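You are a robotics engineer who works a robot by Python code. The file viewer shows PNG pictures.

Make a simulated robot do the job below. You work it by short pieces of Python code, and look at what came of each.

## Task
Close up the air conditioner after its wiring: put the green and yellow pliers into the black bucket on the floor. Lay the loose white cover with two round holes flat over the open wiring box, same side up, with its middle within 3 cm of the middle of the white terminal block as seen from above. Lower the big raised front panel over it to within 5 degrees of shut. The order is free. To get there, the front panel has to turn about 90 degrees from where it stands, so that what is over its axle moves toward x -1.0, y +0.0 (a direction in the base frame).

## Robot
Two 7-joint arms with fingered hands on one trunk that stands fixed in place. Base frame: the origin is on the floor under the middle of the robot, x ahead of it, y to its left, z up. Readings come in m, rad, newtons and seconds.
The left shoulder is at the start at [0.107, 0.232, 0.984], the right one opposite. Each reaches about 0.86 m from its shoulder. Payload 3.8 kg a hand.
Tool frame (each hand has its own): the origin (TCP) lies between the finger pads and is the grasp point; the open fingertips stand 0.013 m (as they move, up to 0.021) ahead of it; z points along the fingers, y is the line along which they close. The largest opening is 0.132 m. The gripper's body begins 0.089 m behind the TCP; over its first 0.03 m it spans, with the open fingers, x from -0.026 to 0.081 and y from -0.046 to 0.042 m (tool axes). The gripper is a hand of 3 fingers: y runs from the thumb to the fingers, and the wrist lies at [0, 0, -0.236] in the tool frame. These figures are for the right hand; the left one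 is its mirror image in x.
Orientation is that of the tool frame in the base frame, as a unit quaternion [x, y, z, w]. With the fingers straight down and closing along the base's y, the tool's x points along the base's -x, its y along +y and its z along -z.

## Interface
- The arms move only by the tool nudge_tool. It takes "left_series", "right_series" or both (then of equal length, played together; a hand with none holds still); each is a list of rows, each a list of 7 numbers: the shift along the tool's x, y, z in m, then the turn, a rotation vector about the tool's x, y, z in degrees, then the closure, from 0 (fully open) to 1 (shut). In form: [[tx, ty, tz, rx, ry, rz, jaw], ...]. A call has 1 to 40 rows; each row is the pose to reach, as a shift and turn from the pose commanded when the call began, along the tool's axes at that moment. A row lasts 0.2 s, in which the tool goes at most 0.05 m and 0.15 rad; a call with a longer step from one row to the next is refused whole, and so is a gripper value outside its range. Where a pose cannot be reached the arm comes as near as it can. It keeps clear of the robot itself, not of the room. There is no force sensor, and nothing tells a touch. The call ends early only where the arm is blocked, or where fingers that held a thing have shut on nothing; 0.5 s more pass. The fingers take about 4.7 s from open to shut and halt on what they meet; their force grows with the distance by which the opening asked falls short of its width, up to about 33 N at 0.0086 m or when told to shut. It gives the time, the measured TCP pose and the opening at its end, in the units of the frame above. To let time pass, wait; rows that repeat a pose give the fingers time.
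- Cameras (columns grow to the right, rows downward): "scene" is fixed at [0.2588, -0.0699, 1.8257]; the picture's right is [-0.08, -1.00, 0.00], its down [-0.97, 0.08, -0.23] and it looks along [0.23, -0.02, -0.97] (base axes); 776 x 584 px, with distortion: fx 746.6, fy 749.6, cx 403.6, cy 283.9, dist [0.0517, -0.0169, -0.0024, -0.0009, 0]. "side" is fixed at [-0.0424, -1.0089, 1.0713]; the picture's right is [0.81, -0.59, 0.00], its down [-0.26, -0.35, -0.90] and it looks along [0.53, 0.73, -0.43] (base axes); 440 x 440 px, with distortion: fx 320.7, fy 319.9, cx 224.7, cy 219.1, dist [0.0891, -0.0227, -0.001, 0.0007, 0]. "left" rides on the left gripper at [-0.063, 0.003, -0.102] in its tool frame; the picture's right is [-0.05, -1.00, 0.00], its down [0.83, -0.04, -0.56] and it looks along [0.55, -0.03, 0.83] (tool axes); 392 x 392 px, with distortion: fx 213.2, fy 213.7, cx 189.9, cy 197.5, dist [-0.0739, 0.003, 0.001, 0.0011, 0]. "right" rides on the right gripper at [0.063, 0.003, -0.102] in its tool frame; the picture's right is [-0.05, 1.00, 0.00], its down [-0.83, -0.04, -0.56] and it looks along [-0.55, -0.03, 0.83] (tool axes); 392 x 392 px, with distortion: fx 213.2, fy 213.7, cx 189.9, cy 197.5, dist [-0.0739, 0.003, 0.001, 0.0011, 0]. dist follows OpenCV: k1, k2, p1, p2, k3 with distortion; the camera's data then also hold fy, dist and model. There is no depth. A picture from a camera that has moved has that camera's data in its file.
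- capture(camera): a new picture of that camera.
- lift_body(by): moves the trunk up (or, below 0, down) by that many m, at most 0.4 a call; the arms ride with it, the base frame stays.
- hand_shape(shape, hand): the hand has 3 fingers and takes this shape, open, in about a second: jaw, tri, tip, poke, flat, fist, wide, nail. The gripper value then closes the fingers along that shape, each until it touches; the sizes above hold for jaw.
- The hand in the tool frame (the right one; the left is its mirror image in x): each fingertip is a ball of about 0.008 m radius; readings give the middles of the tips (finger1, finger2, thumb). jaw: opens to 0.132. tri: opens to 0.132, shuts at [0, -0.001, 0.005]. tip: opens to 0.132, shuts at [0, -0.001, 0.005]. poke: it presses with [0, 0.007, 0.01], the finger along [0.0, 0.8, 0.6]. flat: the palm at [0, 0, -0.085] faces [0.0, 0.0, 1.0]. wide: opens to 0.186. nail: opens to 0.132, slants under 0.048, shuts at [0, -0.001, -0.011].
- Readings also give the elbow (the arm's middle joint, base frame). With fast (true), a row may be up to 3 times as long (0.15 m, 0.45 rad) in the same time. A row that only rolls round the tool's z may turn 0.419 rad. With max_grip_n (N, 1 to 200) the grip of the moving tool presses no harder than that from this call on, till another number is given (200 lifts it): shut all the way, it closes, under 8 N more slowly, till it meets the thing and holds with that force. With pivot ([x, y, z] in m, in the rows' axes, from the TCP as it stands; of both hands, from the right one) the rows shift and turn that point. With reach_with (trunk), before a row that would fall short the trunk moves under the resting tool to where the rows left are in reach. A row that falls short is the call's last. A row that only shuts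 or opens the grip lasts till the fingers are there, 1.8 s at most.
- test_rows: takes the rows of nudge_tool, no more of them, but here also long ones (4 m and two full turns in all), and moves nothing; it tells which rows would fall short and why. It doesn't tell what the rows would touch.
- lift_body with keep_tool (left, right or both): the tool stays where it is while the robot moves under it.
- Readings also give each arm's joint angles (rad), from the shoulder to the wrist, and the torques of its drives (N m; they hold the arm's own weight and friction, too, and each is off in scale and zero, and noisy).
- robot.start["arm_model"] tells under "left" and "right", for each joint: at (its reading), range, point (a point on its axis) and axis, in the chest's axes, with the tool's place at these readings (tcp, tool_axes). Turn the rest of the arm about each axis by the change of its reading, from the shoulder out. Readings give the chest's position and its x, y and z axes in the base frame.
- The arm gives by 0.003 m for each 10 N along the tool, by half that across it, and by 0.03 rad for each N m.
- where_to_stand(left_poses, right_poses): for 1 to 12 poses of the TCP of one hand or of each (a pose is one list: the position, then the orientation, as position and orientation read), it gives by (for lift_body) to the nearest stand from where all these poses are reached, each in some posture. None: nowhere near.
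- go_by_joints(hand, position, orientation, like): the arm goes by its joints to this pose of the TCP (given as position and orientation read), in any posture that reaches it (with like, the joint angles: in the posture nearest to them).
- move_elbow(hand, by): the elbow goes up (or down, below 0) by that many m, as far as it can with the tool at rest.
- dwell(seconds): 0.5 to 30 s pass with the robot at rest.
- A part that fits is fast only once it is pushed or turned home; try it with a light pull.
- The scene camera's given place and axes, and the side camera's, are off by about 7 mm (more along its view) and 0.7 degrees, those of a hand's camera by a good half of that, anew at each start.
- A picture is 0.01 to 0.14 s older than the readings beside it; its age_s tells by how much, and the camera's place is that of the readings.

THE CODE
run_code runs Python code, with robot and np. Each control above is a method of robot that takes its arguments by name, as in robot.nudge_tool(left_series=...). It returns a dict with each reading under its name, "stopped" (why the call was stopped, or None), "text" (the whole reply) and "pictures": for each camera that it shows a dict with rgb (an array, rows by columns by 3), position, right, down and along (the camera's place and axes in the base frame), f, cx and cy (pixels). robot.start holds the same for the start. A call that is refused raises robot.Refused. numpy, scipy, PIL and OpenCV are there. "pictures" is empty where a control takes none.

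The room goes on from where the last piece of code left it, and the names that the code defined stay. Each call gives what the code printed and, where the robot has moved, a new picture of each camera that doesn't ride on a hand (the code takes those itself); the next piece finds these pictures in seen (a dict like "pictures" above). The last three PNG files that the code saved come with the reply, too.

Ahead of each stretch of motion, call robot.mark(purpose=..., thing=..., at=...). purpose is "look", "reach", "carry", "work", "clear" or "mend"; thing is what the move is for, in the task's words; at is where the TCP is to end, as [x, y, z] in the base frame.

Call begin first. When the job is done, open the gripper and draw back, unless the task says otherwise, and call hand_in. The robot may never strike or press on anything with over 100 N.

Request:
begin()

```text
The code runs in /workdir/runs/start0.
time: 0.0
left_position: [0.4219, 0.1215, 1.0257]
left_orientation: [-0.001, 1.0, 0.0, 0.0]
left_opening: 0.132
left_shape: jaw
left_fingertips: [[-0.0121, 0.0739, 0.0052], [0.0114, 0.0738, 0.0052], [0.0003, -0.0754, 0.0036]]
left_joint angles: [2.499, 1.107, -1.023, 1.787, -1.009, 2.011, -0.14]
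left_joint torques: [11.55, 1.53, 4.94, -2.15, 0.05, -0.02, 0.01]
left_elbow: [0.3578, 0.3809, 1.1229]
right_position: [0.4845, -0.1876, 1.0731]
right_orientation: [0.0, 1.0, 0.0, 0.0]
right_opening: 0.1321
right_shape: jaw
right_fingertips: [[0.0119, 0.0744, 0.0054], [-0.0115, 0.0737, 0.0044], [-0.0002, -0.0746, 0.0032]]
right_joint angles: [2.775, 1.201, -1.435, 1.47, 2.135, -2.011, -0.585]
right_joint torques: [12.11, -0.67, 4.74, -3.1, 0.15, 0.05, -0.16]
right_elbow: [0.3207, -0.394, 1.1684]
trunk travel left (down, up): [-0.269, 0.213]
chest position: [0.0607, -0.0002, 0.973]
chest axes: [[0.8261, -0.0002, -0.5635], [0.0002, 1.0, 0.0], [0.5635, -0.0001, 0.8261]]
at 0 s; pictures: scene, side
```

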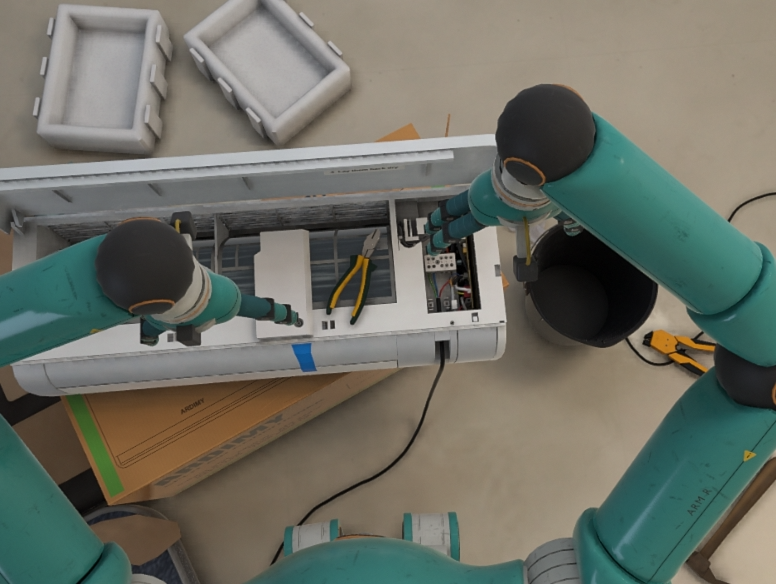

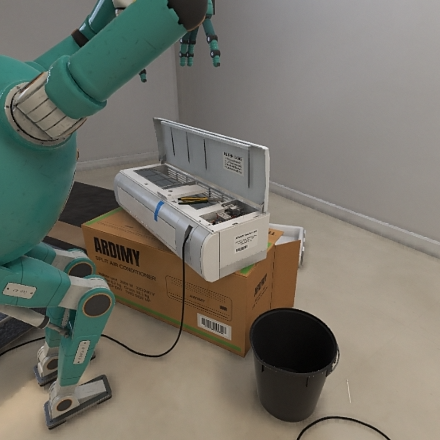

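```python
import cv2, pickle
from PIL import Image
print(robot.start.keys())
print(robot.start['arm_model'])
P={}
for c in ['scene','side','left','right']:
    r=robot.capture(camera=c)
    P[c]=r['pictures'][c]
    print(c,{k:v for k,v in P[c].items() if k!='rgb'})
def save(pic,name,box=None,s=1):
    im=Image.fromarray(pic['rgb'] if isinstance(pic,dict) else pic)
    if box: im=im.crop(box)
    im=im.resize((int(im.width*s),int(im.height*s)),Image.BICUBIC)
    im.save(name)
save(P['scene'],'a.png',(220,170,540,400),4)
save(P['left'],'b.png',None,2.5)
save(P['right'],'c.png',None,2.5)
```

```text
dict_keys(['stopped', 'text', 'time', 'left_position', 'left_orientation', 'left_opening', 'left_shape', 'left_fingertips', 'left_joint angles', 'left_joint torques', 'left_elbow', 'right_position', 'right_orientation', 'right_opening', 'right_shape', 'right_fingertips', 'right_joint angles', 'right_joint torques', 'right_elbow', 'trunk travel left (down, up)', 'chest position', 'chest axes', 'pictures', 'arm_model'])
{'left': {'at': [2.49931, 1.10671, -1.02346, 1.78634, -1.00897, 2.00992, -0.13963], 'range': [[-1.15192, 2.96706], [-0.40143, 2.56563], [-2.56563, 2.56563], [0.03491, 2.51327], [-2.86234, 2.86234], [-2.00713, 2.00713], [-3.00197, 3.00197]], 'point': [[0.02, 0.1739, 0.0], [0.0322, 0.2321, 0.0351], [0.0723, 0.2829, 0.1069], [0.1644, 0.3779, 0.2921], [0.1633, 0.3027, 0.3575], [0.136, 0.1213, 0.443], [0.167, 0.1213, 0.3975]], 'axis': [[0.0, -0.9553, -0.2955], [-0.8007, -0.177, 0.5723], [-0.4145, -0.5261, -0.7426], [0.9088, -0.2817, -0.3077], [0.1349, 0.8964, -0.4223], [0.8182, 0.1396, 0.5577], [-0.5632, -0.0003, 0.8263]], 'slides': [False, False, False, False, False, False, False], 'tcp': [0.2691, 0.1213, 0.2477], 'tool_axes': [[-0.8263, -0.0004, -0.5632], [-0.0005,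 1.0, 0.0], [0.5632, 0.0003, -0.8263]]}, 'right': {'at': [2.77507, 1.20044, -1.43501, 1.46974, 2.13401, -2.0101, -0.58486], 'range': [[-1.15192, 2.96706], [-0.40143, 2.56563], [-2.56563, 2.56563], [0.03491, 2.51327], [-2.86234, 2.86234], [-2.00713, 2.00713], [-3.00197, 3.00197]], 'point': [[0.02, -0.1739, 0.0], [0.0273, -0.2313, 0.0377], [0.0488, -0.2871, 0.1137], [0.1036, -0.3932, 0.3075], [0.1262, -0.3408, 0.3892], [0.1613, -0.1881, 0.5174], [0.1923, -0.1881, 0.4719]], 'axis': [[0.0, -0.9553, 0.2955], [0.9336, -0.1059, -0.3423], [0.2226, -0.5772, 0.7857], [-0.963, -0.0046, 0.2695], [0.1736, 0.7543, 0.6332], [0.6886, -0.5526, 0.4696], [0.5635, 0.0001, -0.8261]], 'slides': [False, False, False, False, False, False, False], 'tcp': [0.2945, -0.1881, 0.3221], 'tool_axes': [[-0.8261, 0.0006, -0.5635], [0.0004, 1.0, 0.0004], [0.5635, 0.0001, -0.8261]]}}
scene {'position': array([ 0.2588, -0.0699,  1.8257]), 'right': array([-0.0782, -0.9969,  0.    ]), 'down': array([-0.9691,  0.076 , -0.2348]), 'along': array([ 0.2341, -0.0184, -0.972 ]), 'f': 746.6, 'cx': 403.6, 'cy': 283.9, 'fy': 749.6, 'dist': array([ 0.0517, -0.0169, -0.0024, -0.0009,  0.    ]), 'model': 'radial', 'age_s': 0.045}
side {'position': array([-0.0424, -1.0089,  1.0713]), 'right': array([ 0.8061, -0.5918,  0.    ]), 'down': array([-0.2552, -0.3477, -0.9022]), 'along': array([ 0.5339,  0.7273, -0.4313]), 'f': 320.7, 'cx': 224.7, 'cy': 219.1, 'fy': 319.9, 'dist': array([ 0.0891, -0.0227, -0.001 ,  0.0007,  0.    ]), 'model': 'radial', 'age_s': 0.022}
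left {'position': array([0.4835, 0.1253, 1.1282]), 'right': array([ 0.0528, -0.9986, -0.0015]), 'down': array([-0.8301, -0.0448,  0.5557]), 'along': array([-0.555 , -0.0281, -0.8314]), 'f': 213.2, 'cx': 189.9, 'cy': 197.5, 'fy': 213.7, 'dist': array([-0.0739,  0.003 ,  0.001 ,  0.0011,  0.    ]), 'model': 'radial', 'age_s': 0.046}
right {'position': array([ 0.4208, -0.1845,  1.174 ]), 'right': array([ 5.180e-02,  9.986e-01, -7.000e-04]), 'down': array([ 0.8301, -0.0426,  0.5561]), 'along': array([ 0.5553, -0.0294, -0.8311]), 'f': 213.2, 'cx': 189.9, 'cy': 197.5, 'fy': 213.7, 'dist': array([-0.0739,  0.003 ,  0.001 ,  0.0011,  0.    ]), 'model': 'radial', 'age_s': 0.031}
at 0 s; pictures: a.png, b.png, c.png
```

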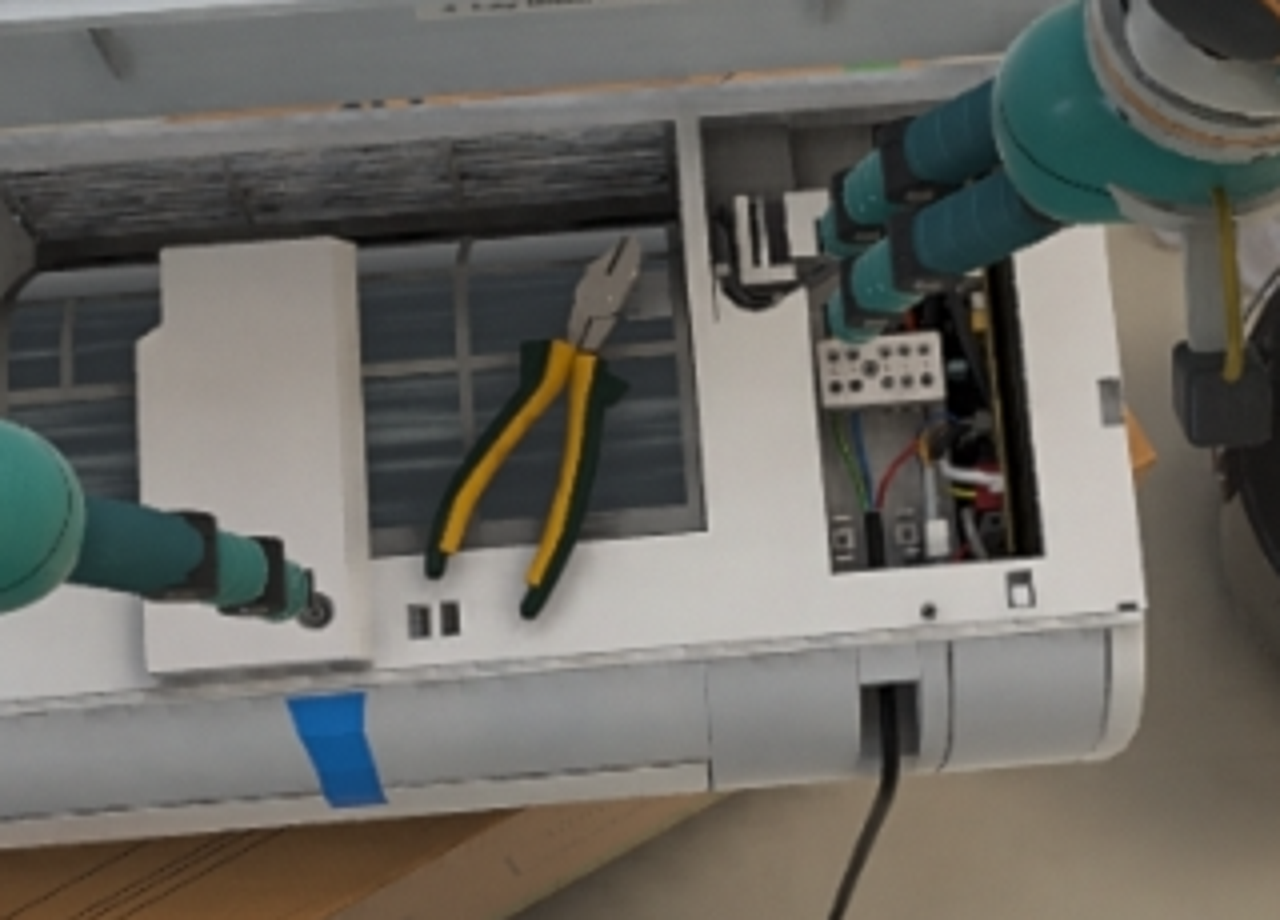

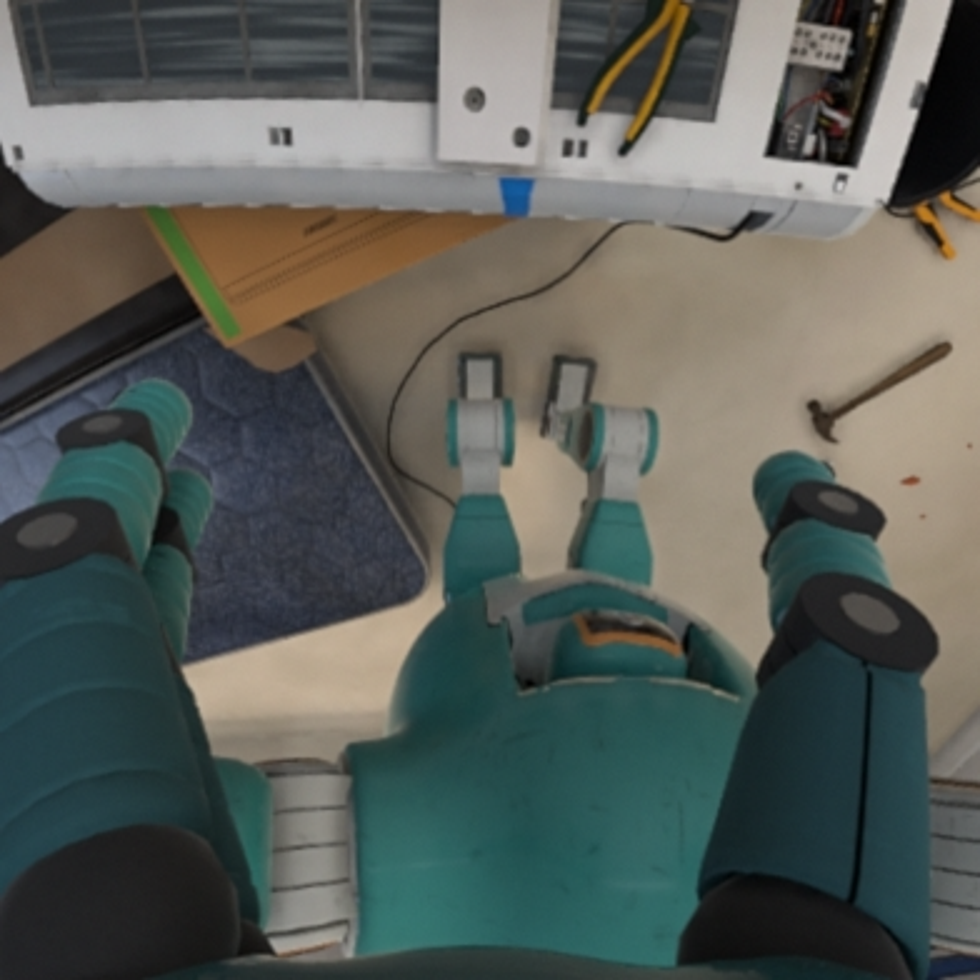

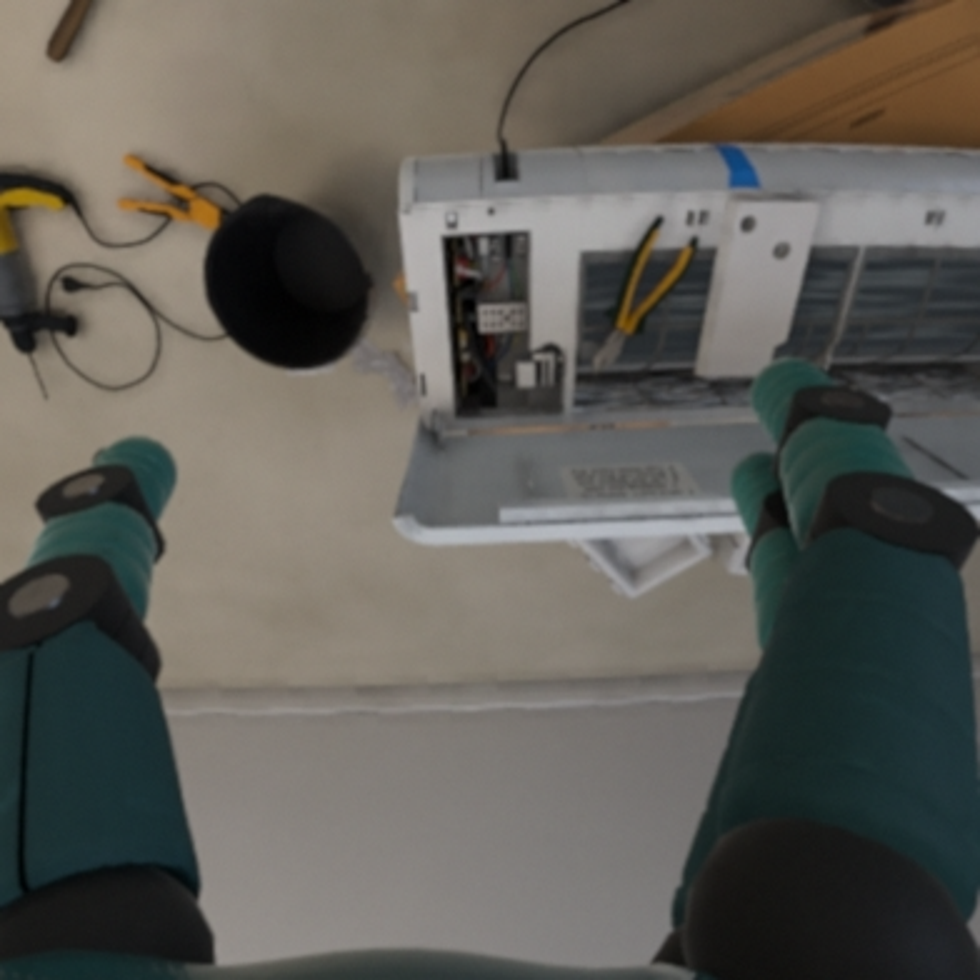

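```python
from PIL import ImageDraw
from scipy.spatial.transform import Rotation as Rot
def Kof(p): return np.array([[p['f'],0,p['cx']],[0,p['fy'],p['cy']],[0,0,1.]])
def Rof(p): return np.array([p['right'],p['down'],p['along']])
def ray(p,uv):
    n=cv2.undistortPoints(np.array([[uv]],float),Kof(p),np.array(p['dist']))[0,0]
    d=Rof(p).T@np.array([n[0],n[1],1.]); return np.array(p['position']),d/np.linalg.norm(d)
def proj(p,X):
    X=np.atleast_2d(np.array(X,float)); Xc=(X-p['position'])@Rof(p).T
    uv,_=cv2.projectPoints(Xc,np.zeros(3),np.zeros(3),Kof(p),np.array(p['dist'])); return uv[:,0]
def tri(obs):
    A=np.zeros((3,3));b=np.zeros(3)
    for p,uv in obs:
        o,d=ray(p,uv);M=np.eye(3)-np.outer(d,d);A+=M;b+=M@o
    X=np.linalg.solve(A,b)
    return X.round(4),[ (proj(p,X)[0]-uv).round(1).tolist() for p,uv in obs]
def onz(p,uv,z):
    o,d=ray(p,uv);return o+d*(z-o[2])/d[2]
def zoom(pic,name,box,s,step=10,pts=None,gam=1.0):
    a=pic['rgb']
    if gam!=1: a=(255*(a/255.)**gam).astype(np.uint8)
    im=Image.fromarray(a).crop(box); im=im.resize((int(im.width*s),int(im.height*s)),Image.BICUBIC)
    d=ImageDraw.Draw(im)
    for u in range((box[0]//step+1)*step,box[2],step):
        x=(u-box[0]+.5)*s; d.line([(x,0),(x,8)],fill='red'); d.text((x-8,9),str(u),fill='red')
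        for v in range((box[1]//step+1)*step,box[3],step):
            y=(v-box[1]+.5)*s; d.point([(x,y),(x+1,y),(x,y+1),(x+1,y+1)],fill='red')
    for v in range((box[1]//step+1)*step,box[3],step):
        y=(v-box[1]+.5)*s; d.line([(0,y),(8,y)],fill='red'); d.text((9,y-5),str(v),fill='red')
    if pts is not None:
        for uv in proj(pic,pts):
            x=(uv[0]-box[0]+.5)*s;y=(uv[1]-box[1]+.5)*s
            d.ellipse([x-3,y-3,x+3,y+3],outline='cyan')
    im.save(name)
P0=dict(P)
zoom(P['side'],'a.png',(105,105,285,290),6)
zoom(P['right'],'b.png',(150,50,340,225),6)
zoom(P['left'],'c.png',(160,0,392,100),5)
```

```text
at 0 s; pictures: a.png, b.png, c.png
```

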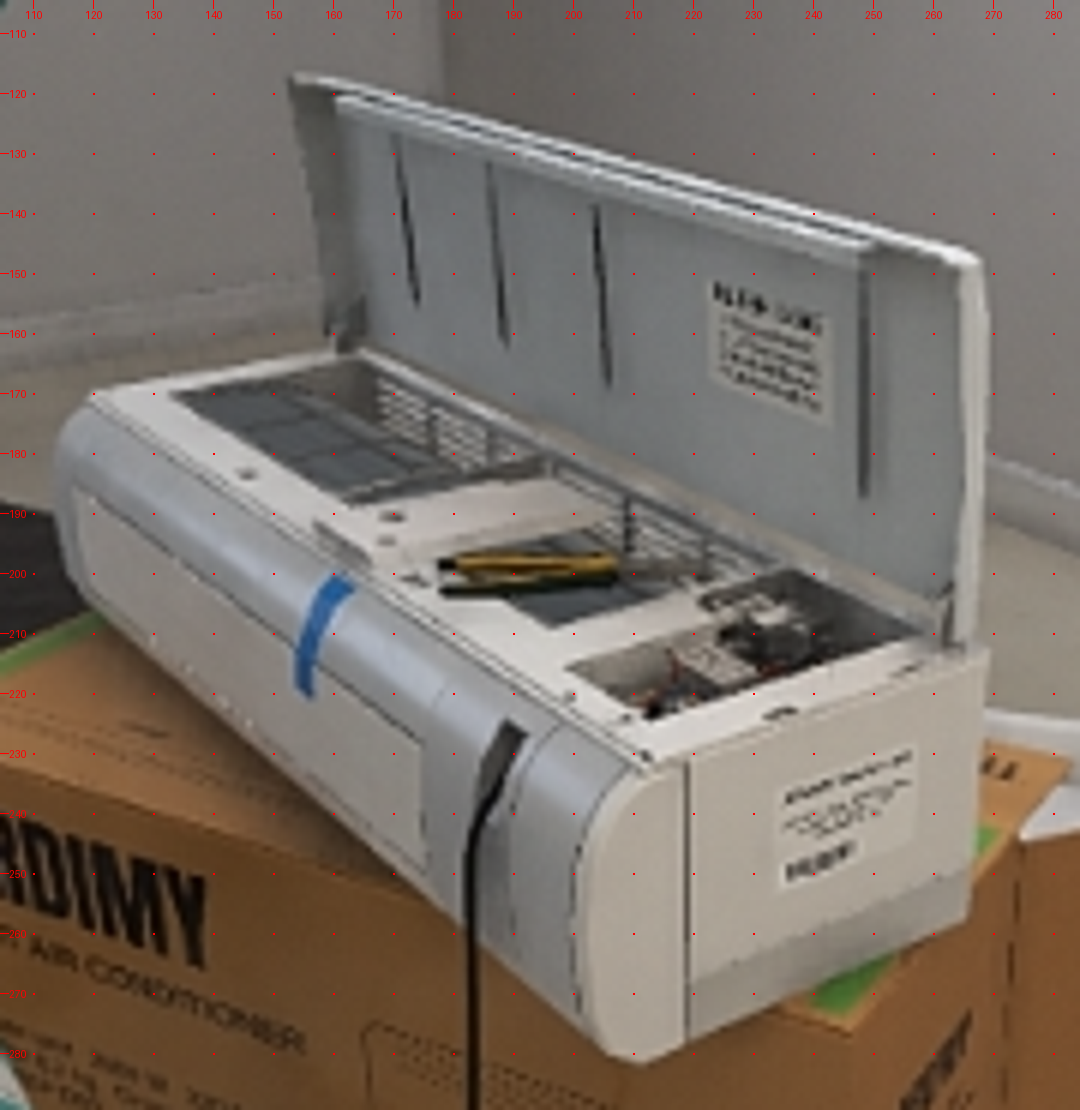

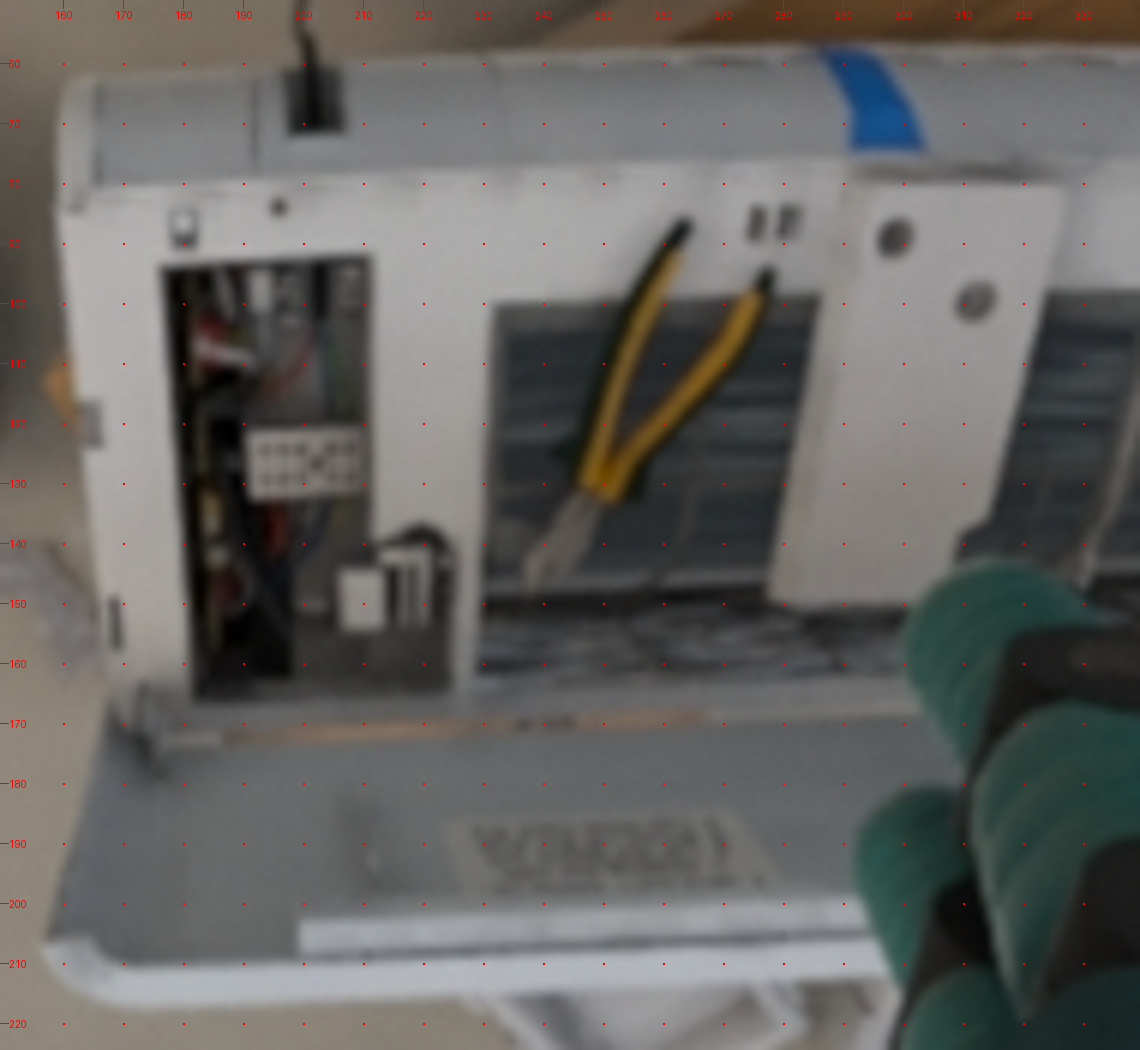

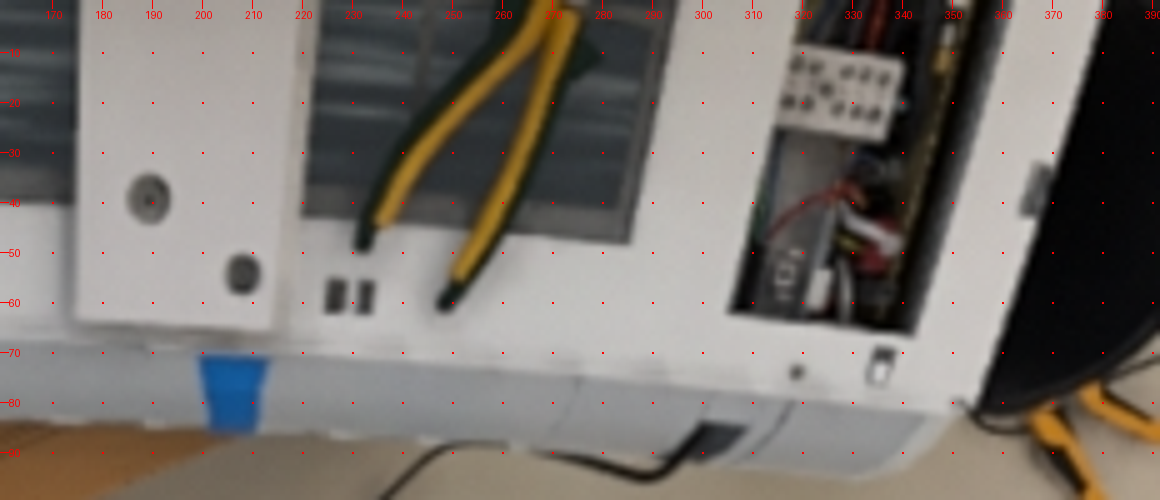

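```python
zoom(P['scene'],'a.png',(240,205,400,360),7)
zoom(P['scene'],'b.png',(380,185,530,360),6)
zoom(P['scene'],'c.png',(490,200,720,400),5,gam=0.6)
```

```text
at 0 s; pictures: a.png, b.png, c.png
```

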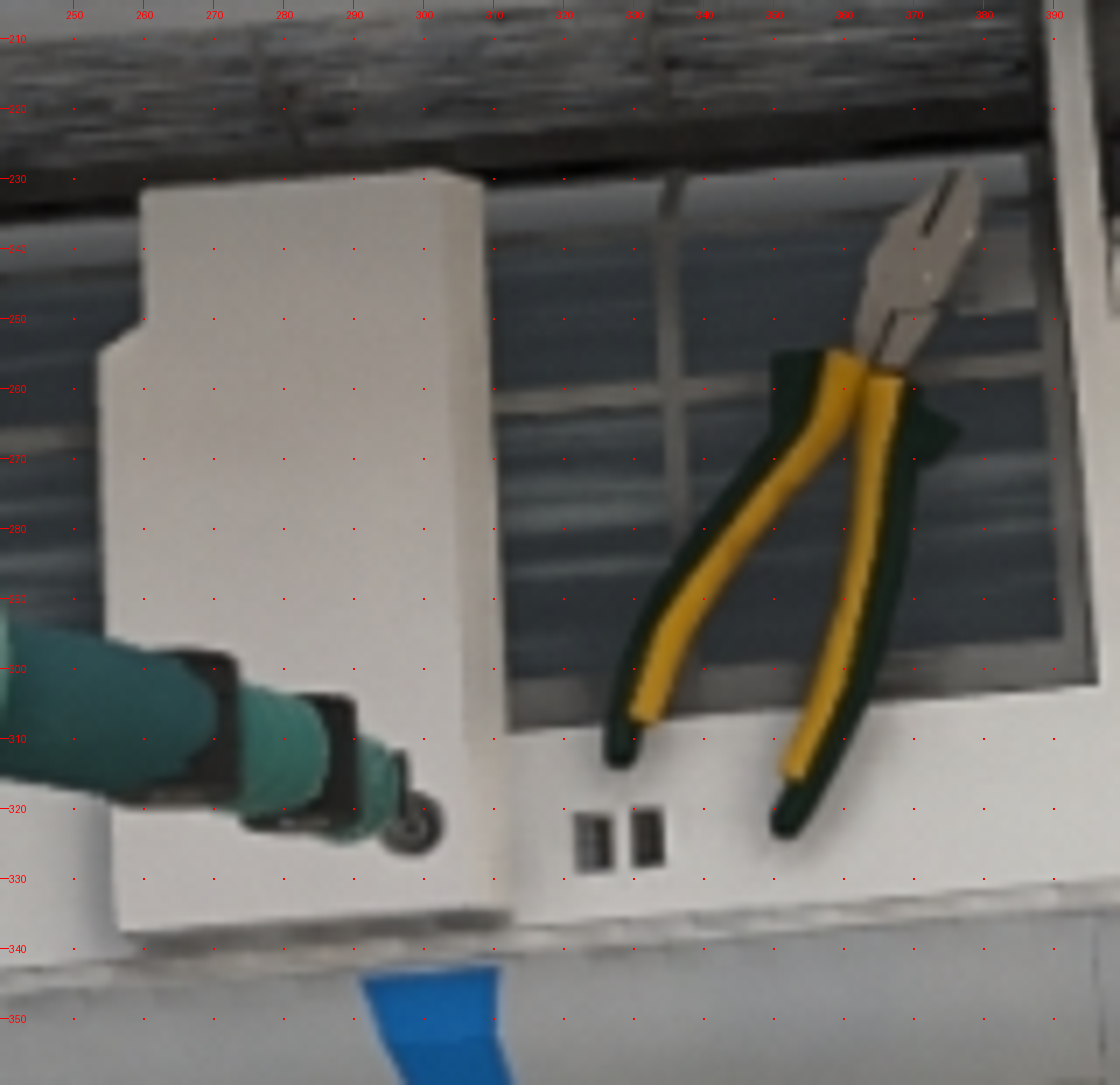

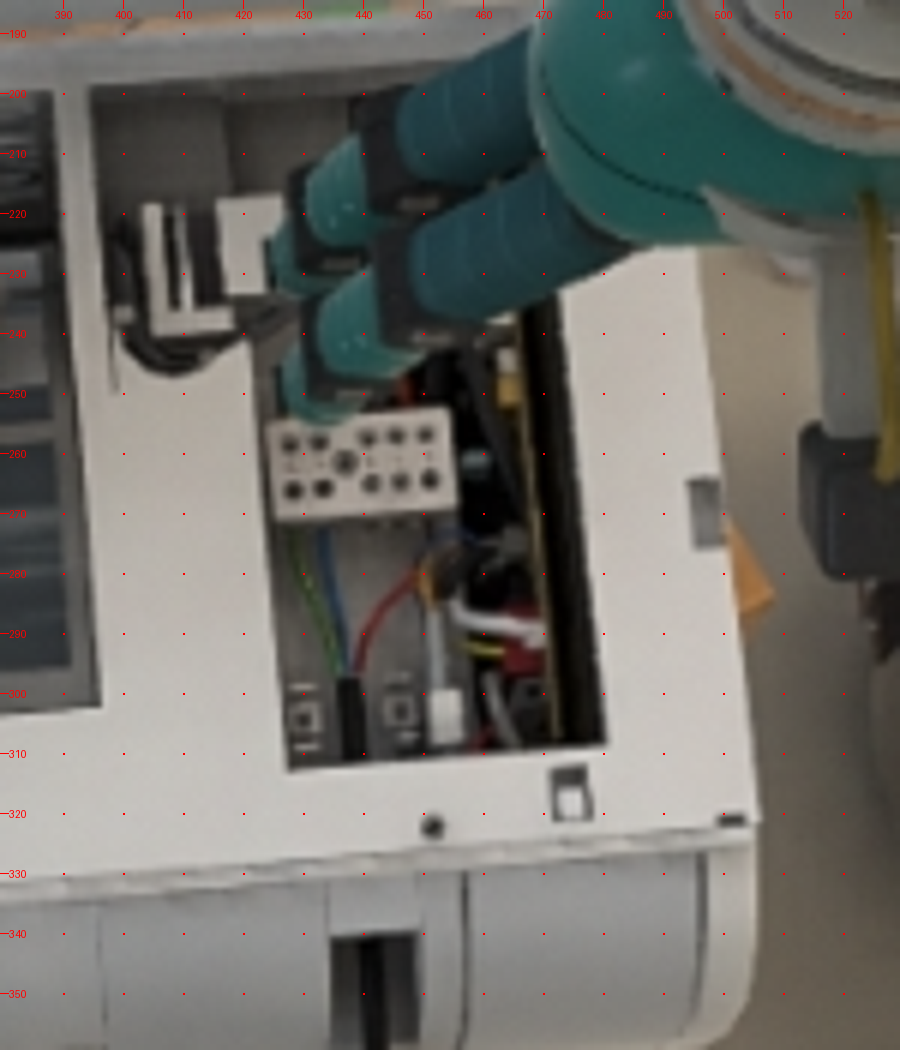

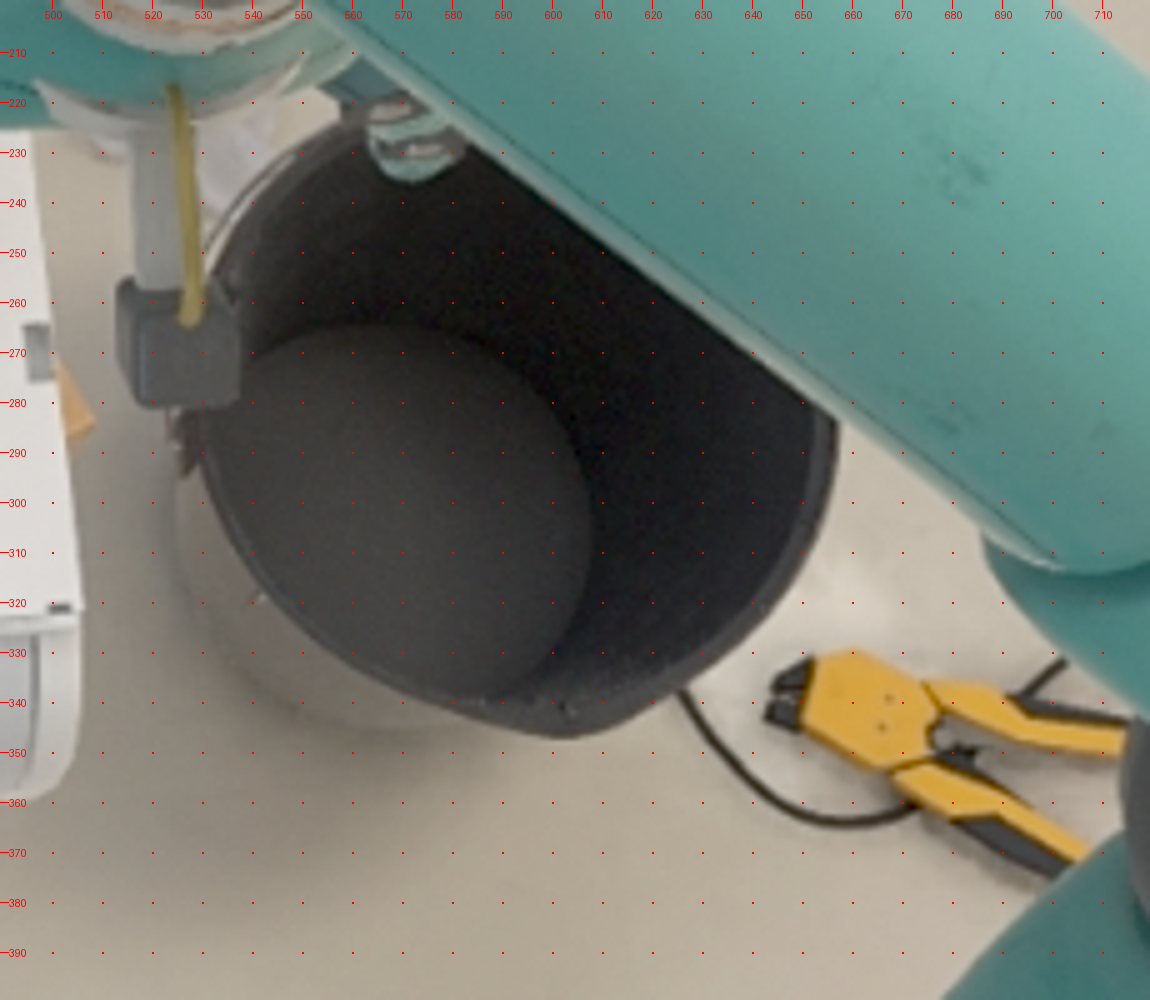

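```python
from scipy.optimize import least_squares
cams={'S':P0['scene'],'D':P0['side'],'L':P0['left'],'R':P0['right']}
OBS={
'screw':{'S':(451.5,322.2),'R':(195.8,84),'L':(318.8,73.9),'D':(199.5,220.6)},
'box_nl':{'S':(427.3,313),'R':(211.2,92),'L':(304.8,62),'D':(198.3,215.3)},
'box_nr':{'S':(480.5,308.4),'R':(176.3,94),'L':(342.3,66.6),'D':(212.8,224.5)},
'filt_nr':{'S':(396.4,302.2),'R':(231.6,100.2),'L':(285.5,48.3),'D':(196.5,209.3)},
'clipL':{'S':(324.2,324.8),'R':(281,86.2),'L':(226.5,58.6)},
'clipR':{'S':(332,324.1),'R':(275.5,86.5),'L':(232.4,58.9)},
'tb_screw':{'S':(436.9,261.3),'R':(202,126.6),'L':(324.5,17.4)},
'hole1':{'S':(298.2,322),'R':(298.6,89),'L':(208,54.3),'D':(169,194.5)},
'hole2':{'R':(311.9,99.7),'L':(189.2,39.2),'D':(169.8,190.3)},
'tapeL':{'S':(290.8,344.3),'R':(303.8,74.3),'L':(199,70.8),'D':(160,200)},
'tapeR':{'S':(310.8,342.6),'R':(291,74.5),'L':(213.5,71.2),'D':(163.6,202.3)},
'pl_h1':{'S':(327.8,313),'R':(277.3,95),'L':(232,48.5),'D':(178,198.5)},
'pl_h2':{'S':(351.3,323),'R':(263.5,86.7),'L':(248.2,60.8),'D':(178.3,203)},
'pl_y1':{'S':(331.6,307.6),'R':(275.2,98.2),'L':(235.7,44.7)},
'pl_y2':{'S':(352.5,315.5),'R':(262,91.3),'L':(251.2,55.6)},
'pl_tip':{'S':(377.3,228.8),'R':(238,147.5)},
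'pl_neck':{'S':(363.2,256.7),'R':(249,132)},
'latchR':{'S':(497,270),'R':(164,120),'L':(366.8,37.5),'D':(234.5,223)},
'cov_nl':{'S':(256.5,337.6),'R':(327,80),'L':(174.8,63)},
'cov_fr_top':{'S':(302,228.5),'R':(283,151)},
'cov_fr_bot':{'S':(308.6,230.7),'R':(277.6,149.3)},
'cov_notch':{'S':(253.4,255),'R':(314.5,135.5)},
'cov_notch2':{'S':(259.8,250.5),'R':(309,139)},
'box_fl':{'S':(394.3,199),'R':(224.6,165),'D':(236.5,199)},
'box_fr':{'R':(181.5,166.3),'D':(256.5,210.5)},
'rib_r':{'S':(453.5,155),'R':(199.5,205.5),'D':(249,146)},
'pan_tr':{'R':(157,207),'D':(265,148)},
'corner_nr':{'S':(501.2,321),'R':(162,83.8),'D':(212,230.3)},
'clip3':{'L':(112,54.5),'R':(374,87),'D':(145.6,183.3)},
}
def mod(p,x):
    q=dict(p); R=Rot.from_rotvec(x[3:]).as_matrix()
    q['position']=p['position']+x[:3]
    for k in['right','down','along']: q[k]=R@p[k]
    return q
def BA(cams,OBS):
    ks=list(cams);ns=list(OBS)
    X0=np.array([tri([(cams[c],uv) for c,uv in OBS[n].items()])[0] for n in ns])
    def f(x):
        cs={k:mod(cams[k],x[6*i:6*i+6]) for i,k in enumerate(ks)}
        X=x[6*len(ks):].reshape(-1,3);r=[]
        for i,k in enumerate(ks):
            s=1 if k in'SD' else .55
            r+=list(x[6*i:6*i+3]/(0.005*s))+list(x[6*i+3:6*i+6]/(0.007*s))
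            idx=[j for j,n in enumerate(ns) if k in OBS[n]]
            r+=list(((proj(cs[k],X[idx])-np.array([OBS[ns[j]][k] for j in idx]))/0.5).ravel())
        return np.array(r)
    s=least_squares(f,np.r_[np.zeros(6*len(ks)),X0.ravel()],loss='soft_l1',f_scale=2)
    cs={k:mod(cams[k],s.x[6*i:6*i+6]) for i,k in enumerate(ks)}
    for i,k in enumerate(ks): print(k,s.x[6*i:6*i+3].round(4),np.degrees(s.x[6*i+3:6*i+6]).round(2))
    for n in ns: print(n,*tri([(cs[c],uv) for c,uv in OBS[n].items()]))
    return cs
C=BA(cams,OBS)
```

```text
S [-0.0011  0.0018  0.0017] [-0.14  0.32  0.03]
D [ 0.0007 -0.0011 -0.0015] [-0.32 -0.29 -0.13]
L [-0.0009 -0.002   0.0002] [-0.05  0.03 -0.24]
R [ 0.001   0.0018 -0.0003] [ 0.19 -0.    0.21]
screw [ 0.4759 -0.1695  0.5917] [[0.1, 0.1], [-0.1, -0.0], [-0.0, -0.1], [-0.0, -0.0]]
box_nl [ 0.4958 -0.1305  0.591 ] [[0.1, -0.4], [0.3, -0.2], [0.2, 0.2], [0.0, 0.1]]
box_nr [ 0.4963 -0.22    0.5915] [[-0.3, -0.2], [-0.3, -0.1], [-0.2, 0.1], [0.0, -0.1]]
filt_nr [ 0.5182 -0.0798  0.5905] [[0.0, -0.3], [-0.3, 0.1], [-0.0, -0.1], [-0.4, 0.0]]
clipL [0.4884 0.0444 0.5896] [[-0.1, 0.2], [-0.1, 0.2], [0.1, 0.1]]
clipR [0.4889 0.0312 0.5877] [[-0.0, 0.2], [-0.0, 0.1], [0.1, -0.0]]
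tb_screw [ 0.586  -0.1554  0.578 ] [[0.1, 0.4], [0.1, 0.1], [0.1, -0.3]]
hole1 [0.4942 0.0859 0.6014] [[-0.0, 0.2], [0.0, 0.2], [0.2, -0.0], [-0.1, 0.0]]
hole2 [0.5196 0.1268 0.6011] [[0.2, 0.0], [0.2, -0.0], [-0.0, 0.1]]
tapeL [0.4614 0.1024 0.5802] [[0.1, 0.1], [-0.0, -0.1], [-0.0, -0.3], [-0.1, -0.0]]
tapeR [0.4616 0.0692 0.5812] [[-0.2, 0.1], [0.1, -0.2], [0.1, 0.1], [0.2, 0.0]]
pl_h1 [0.5075 0.0361 0.5972] [[0.1, -0.4], [0.3, -0.1], [0.1, 0.3], [0.0, 0.1]]
pl_h2 [ 0.4873 -0.002   0.5964] [[0.1, -0.2], [0.1, -0.1], [0.0, 0.1], [-0.0, 0.0]]
pl_y1 [0.5151 0.0298 0.5993] [[-0.3, -0.0], [-0.2, 0.1], [0.1, 0.2]]
pl_y2 [ 0.498  -0.0055  0.6005] [[0.4, 0.4], [0.2, 0.2], [-0.1, -0.1]]
pl_tip [ 0.645  -0.0562  0.5985] [[-0.2, 0.9], [-0.2, 0.6]]
pl_neck [ 0.5989 -0.0294  0.601 ] [[0.0, -0.3], [0.0, -0.2]]
latchR [ 0.5596 -0.2559  0.5929] [[0.5, -0.0], [0.4, 0.2], [0.0, 0.3], [-0.0, 0.1]]
cov_nl [0.4739 0.156  0.5987] [[0.0, 0.2], [-0.1, 0.3], [-0.0, 0.2]]
cov_fr_top [0.6538 0.0708 0.6094] [[0.1, -0.3], [0.0, -0.2]]
cov_fr_bot [0.6548 0.0616 0.5923] [[0.1, -0.4], [0.1, -0.2]]
cov_notch [0.6146 0.1559 0.6022] [[0.0, 0.3], [-0.1, 0.2]]
cov_notch2 [0.6249 0.1458 0.5962] [[0.1, -0.6], [0.1, -0.3]]
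box_fl [ 0.6995 -0.0902  0.5924] [[0.2, 0.3], [0.2, 0.2], [0.1, 0.0]]
box_fr [ 0.6946 -0.2183  0.5916] [[0.4, -0.9], [0.7, -0.3]]
rib_r [ 0.6787 -0.1754  0.82  ] [[-0.4, -0.2], [-0.4, -0.0], [-0.1, -0.0]]
pan_tr [ 0.6722 -0.2604  0.8297] [[-0.2, 0.4], [-0.3, 0.2]]
corner_nr [ 0.4712 -0.2527  0.5912] [[-0.1, 0.4], [-0.0, 0.1], [0.1, -0.1]]
clip3 [0.4876 0.2943 0.5906] [[-0.5, -0.3], [-0.5, -0.4], [0.0, -0.2]]
at 0 s; pictures: none, as the robot has not moved
```

```python
def ortho(p,z,xr,yr,res=0.0004,grid=0.02,gam=1):
    xs=np.arange(xr[1],xr[0],-res);ys=np.arange(yr[1],yr[0],-res)
    Y,X=np.meshgrid(ys,xs);W=np.c_[X.ravel(),Y.ravel(),np.full(X.size,z)]
    Xc=(W-p['position'])@Rof(p).T;x=Xc[:,0]/Xc[:,2];y=Xc[:,1]/Xc[:,2];r2=x*x+y*y
    k1,k2,p1,p2,k3=p['dist'];s=1+k1*r2+k2*r2*r2
    u=(x*s+2*p1*x*y+p2*(r2+2*x*x))*p['f']+p['cx'];v=(y*s+p1*(r2+2*y*y)+2*p2*x*y)*p['fy']+p['cy']
    a=cv2.remap(p['rgb'],u.reshape(X.shape).astype('f4'),v.reshape(X.shape).astype('f4'),cv2.INTER_CUBIC)
    if gam!=1: a=(255*(a/255.)**gam).astype(np.uint8)
    im=Image.fromarray(a);d=ImageDraw.Draw(im)
    for gx in np.arange(np.ceil(xr[0]/grid)*grid,xr[1],grid):
        r=(xr[1]-gx)/res;d.text((0,r-5),'%.2f'%gx,fill='red')
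        for gy in np.arange(np.ceil(yr[0]/grid)*grid,yr[1],grid):
            c=(yr[1]-gy)/res;d.ellipse([c-1,r-1,c+1,r+1],fill='red')
    for gy in np.arange(np.ceil(yr[0]/grid)*grid,yr[1],grid): d.text(((yr[1]-gy)/res-12,0),'%.2f'%gy,fill='red')
    return im
ortho(C['S'],0.6,(0.44,0.74),(-0.28,0.2)).save('a.png')
ortho(C['R'],0.6,(0.44,0.74),(-0.28,0.2)).save('b.png')
zoom(P0['side'],'c.png',(230,290,360,435),7,gam=0.6)
```

```text
at 0 s; pictures: a.png, b.png, c.png
```

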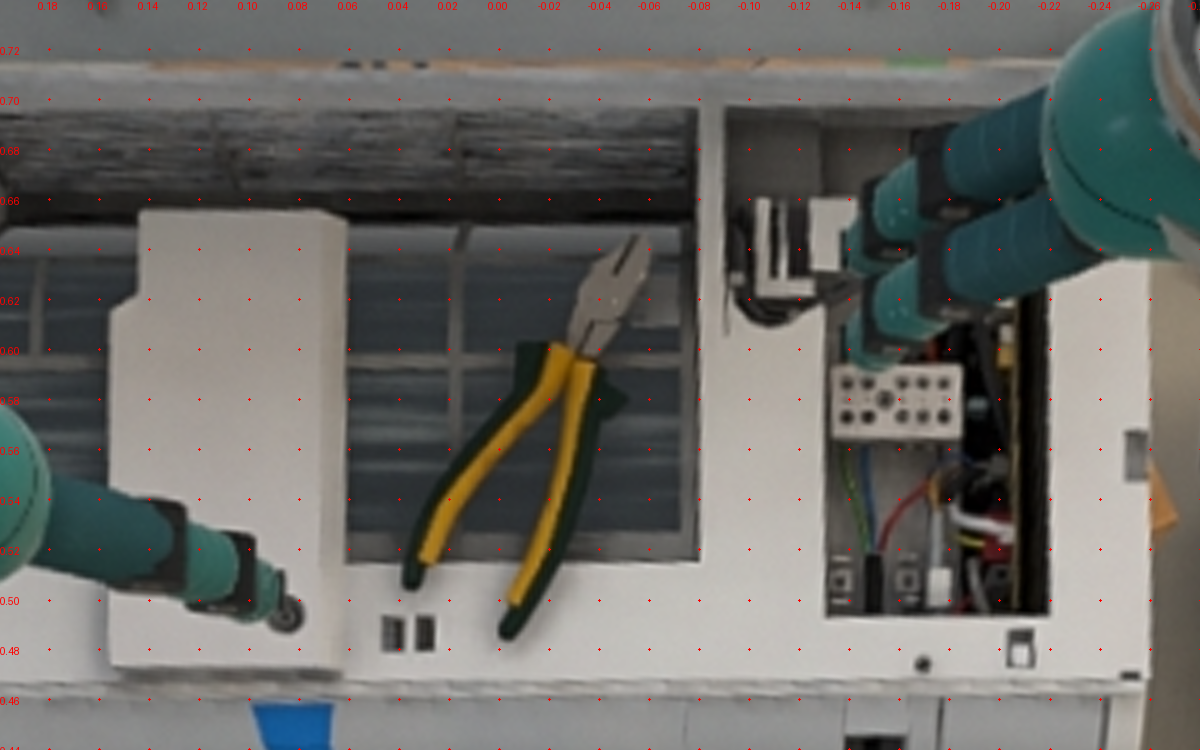

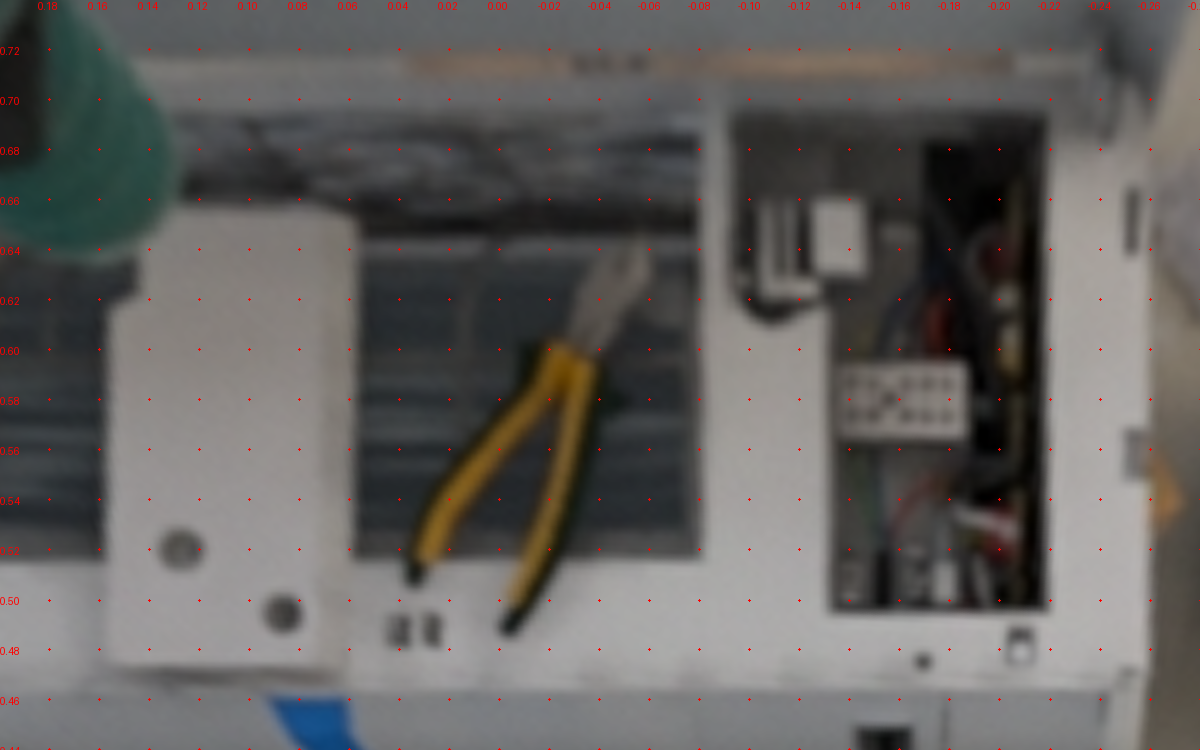

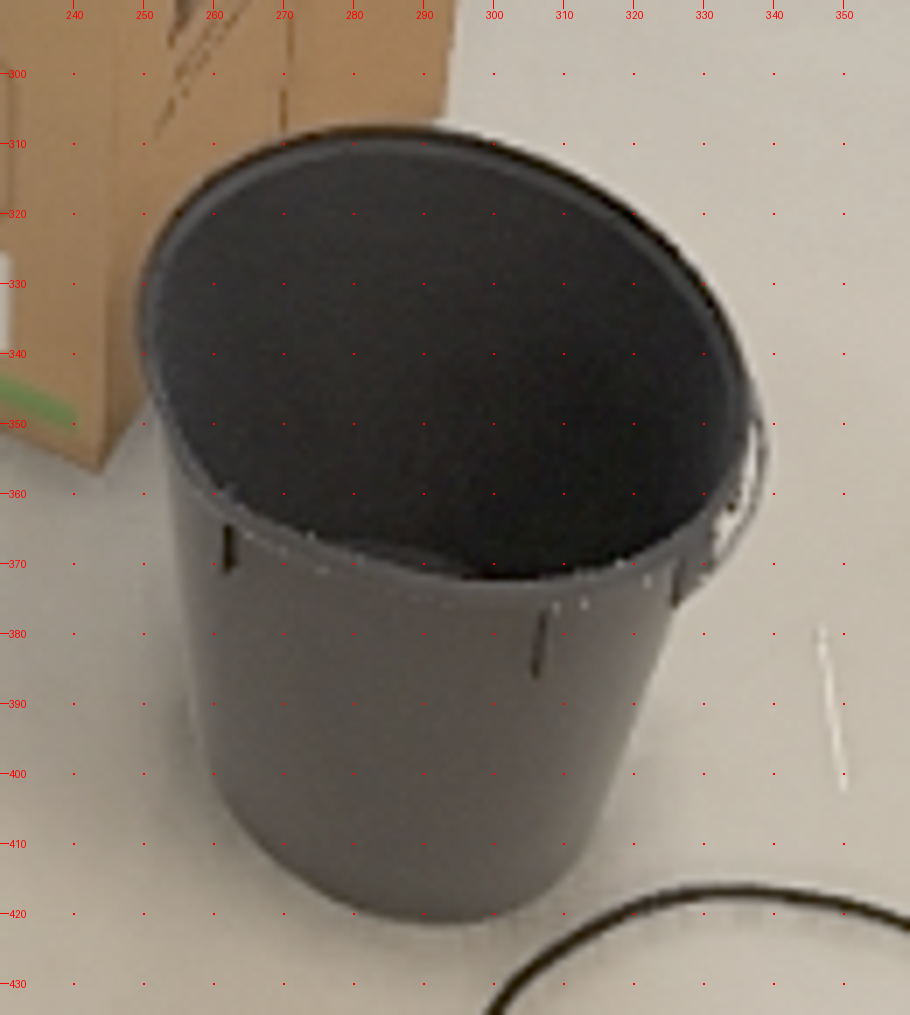

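```python
rimS=[(657,285),(654,305),(643,322),(626,337),(550,326),(537,310),(530,293),(533,252),(543,237),(557,225)]
rimD=[(249,333),(253,321),(265,311),(285,307),(305,311),(322,320),(333,333),(337,347),(330,364),(315,372),(300,374),(253,352)]
def f(x):
    return [np.linalg.norm(onz(C['S'],uv,x[2])[:2]-x[:2])-x[3] for uv in rimS]+[np.linalg.norm(onz(C['D'],uv,x[2])[:2]-x[:2])-x[3] for uv in rimD]
s=least_squares(f,[.6,-.5,.25,.13]);print(s.x,s.fun.round(3))
print('tb',[onz(C['S'],uv,.578).round(4) for uv in [(424,254.7),(454.3,252.3),(455.7,269),(425.3,271.3)]])
zoom(P0['scene'],'a.png',(0,120,260,260),4)
zoom(P0['scene'],'b.png',(280,110,540,230),4)
zoom(P0['side'],'c.png',(225,135,285,225),11,step=5)
def Q(R): return Rot.from_matrix(R).as_quat().tolist()
def Rdown(yaw,lean=0):
    # lean>0: fingers point toward +x
    return Rot.from_euler('y',-lean,degrees=True).as_matrix()@Rot.from_euler('z',yaw,degrees=True).as_matrix()@np.diag([-1,1,-1.])
for p,R in [([.56,-.012,.6],Rdown(-26)),([.565,.108,.6],Rdown(0)),([.58,-.165,.6],Rdown(0)),([.6,-.5,.3],Rdown(-26)),([.6,-.5,.2],Rdown(-26)),([.6,-.5,.1],Rdown(-26)),([.6,-.5,.05],Rdown(-26))]:
    print(p,robot.where_to_stand(right_poses=[p+Q(R)])['text'])
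```

```text
[ 0.60548436 -0.50696066  0.26818566  0.13924957] [-0.003 -0.    -0.001  0.002  0.002  0.001  0.    -0.001 -0.002 -0.001
 -0.003 -0.003 -0.002  0.     0.001  0.004  0.002  0.001 -0.001 -0.002
 -0.001  0.005]
tb [array([ 0.6003, -0.134 ,  0.578 ]), array([ 0.6005, -0.1868,  0.578 ]), array([ 0.5706, -0.1864,  0.578 ]), array([ 0.5706, -0.1337,  0.578 ])]
[0.56, -0.012, 0.6] by: -0.1
[0.565, 0.108, 0.6] by: -0.1
[0.58, -0.165, 0.6] by: -0.1
[0.6, -0.5, 0.3] by: -0.2
[0.6, -0.5, 0.2] by: None
[0.6, -0.5, 0.1] by: None
[0.6, -0.5, 0.05] by: None
at 0 s; pictures: scene, side, a.png, b.png, c.png
```

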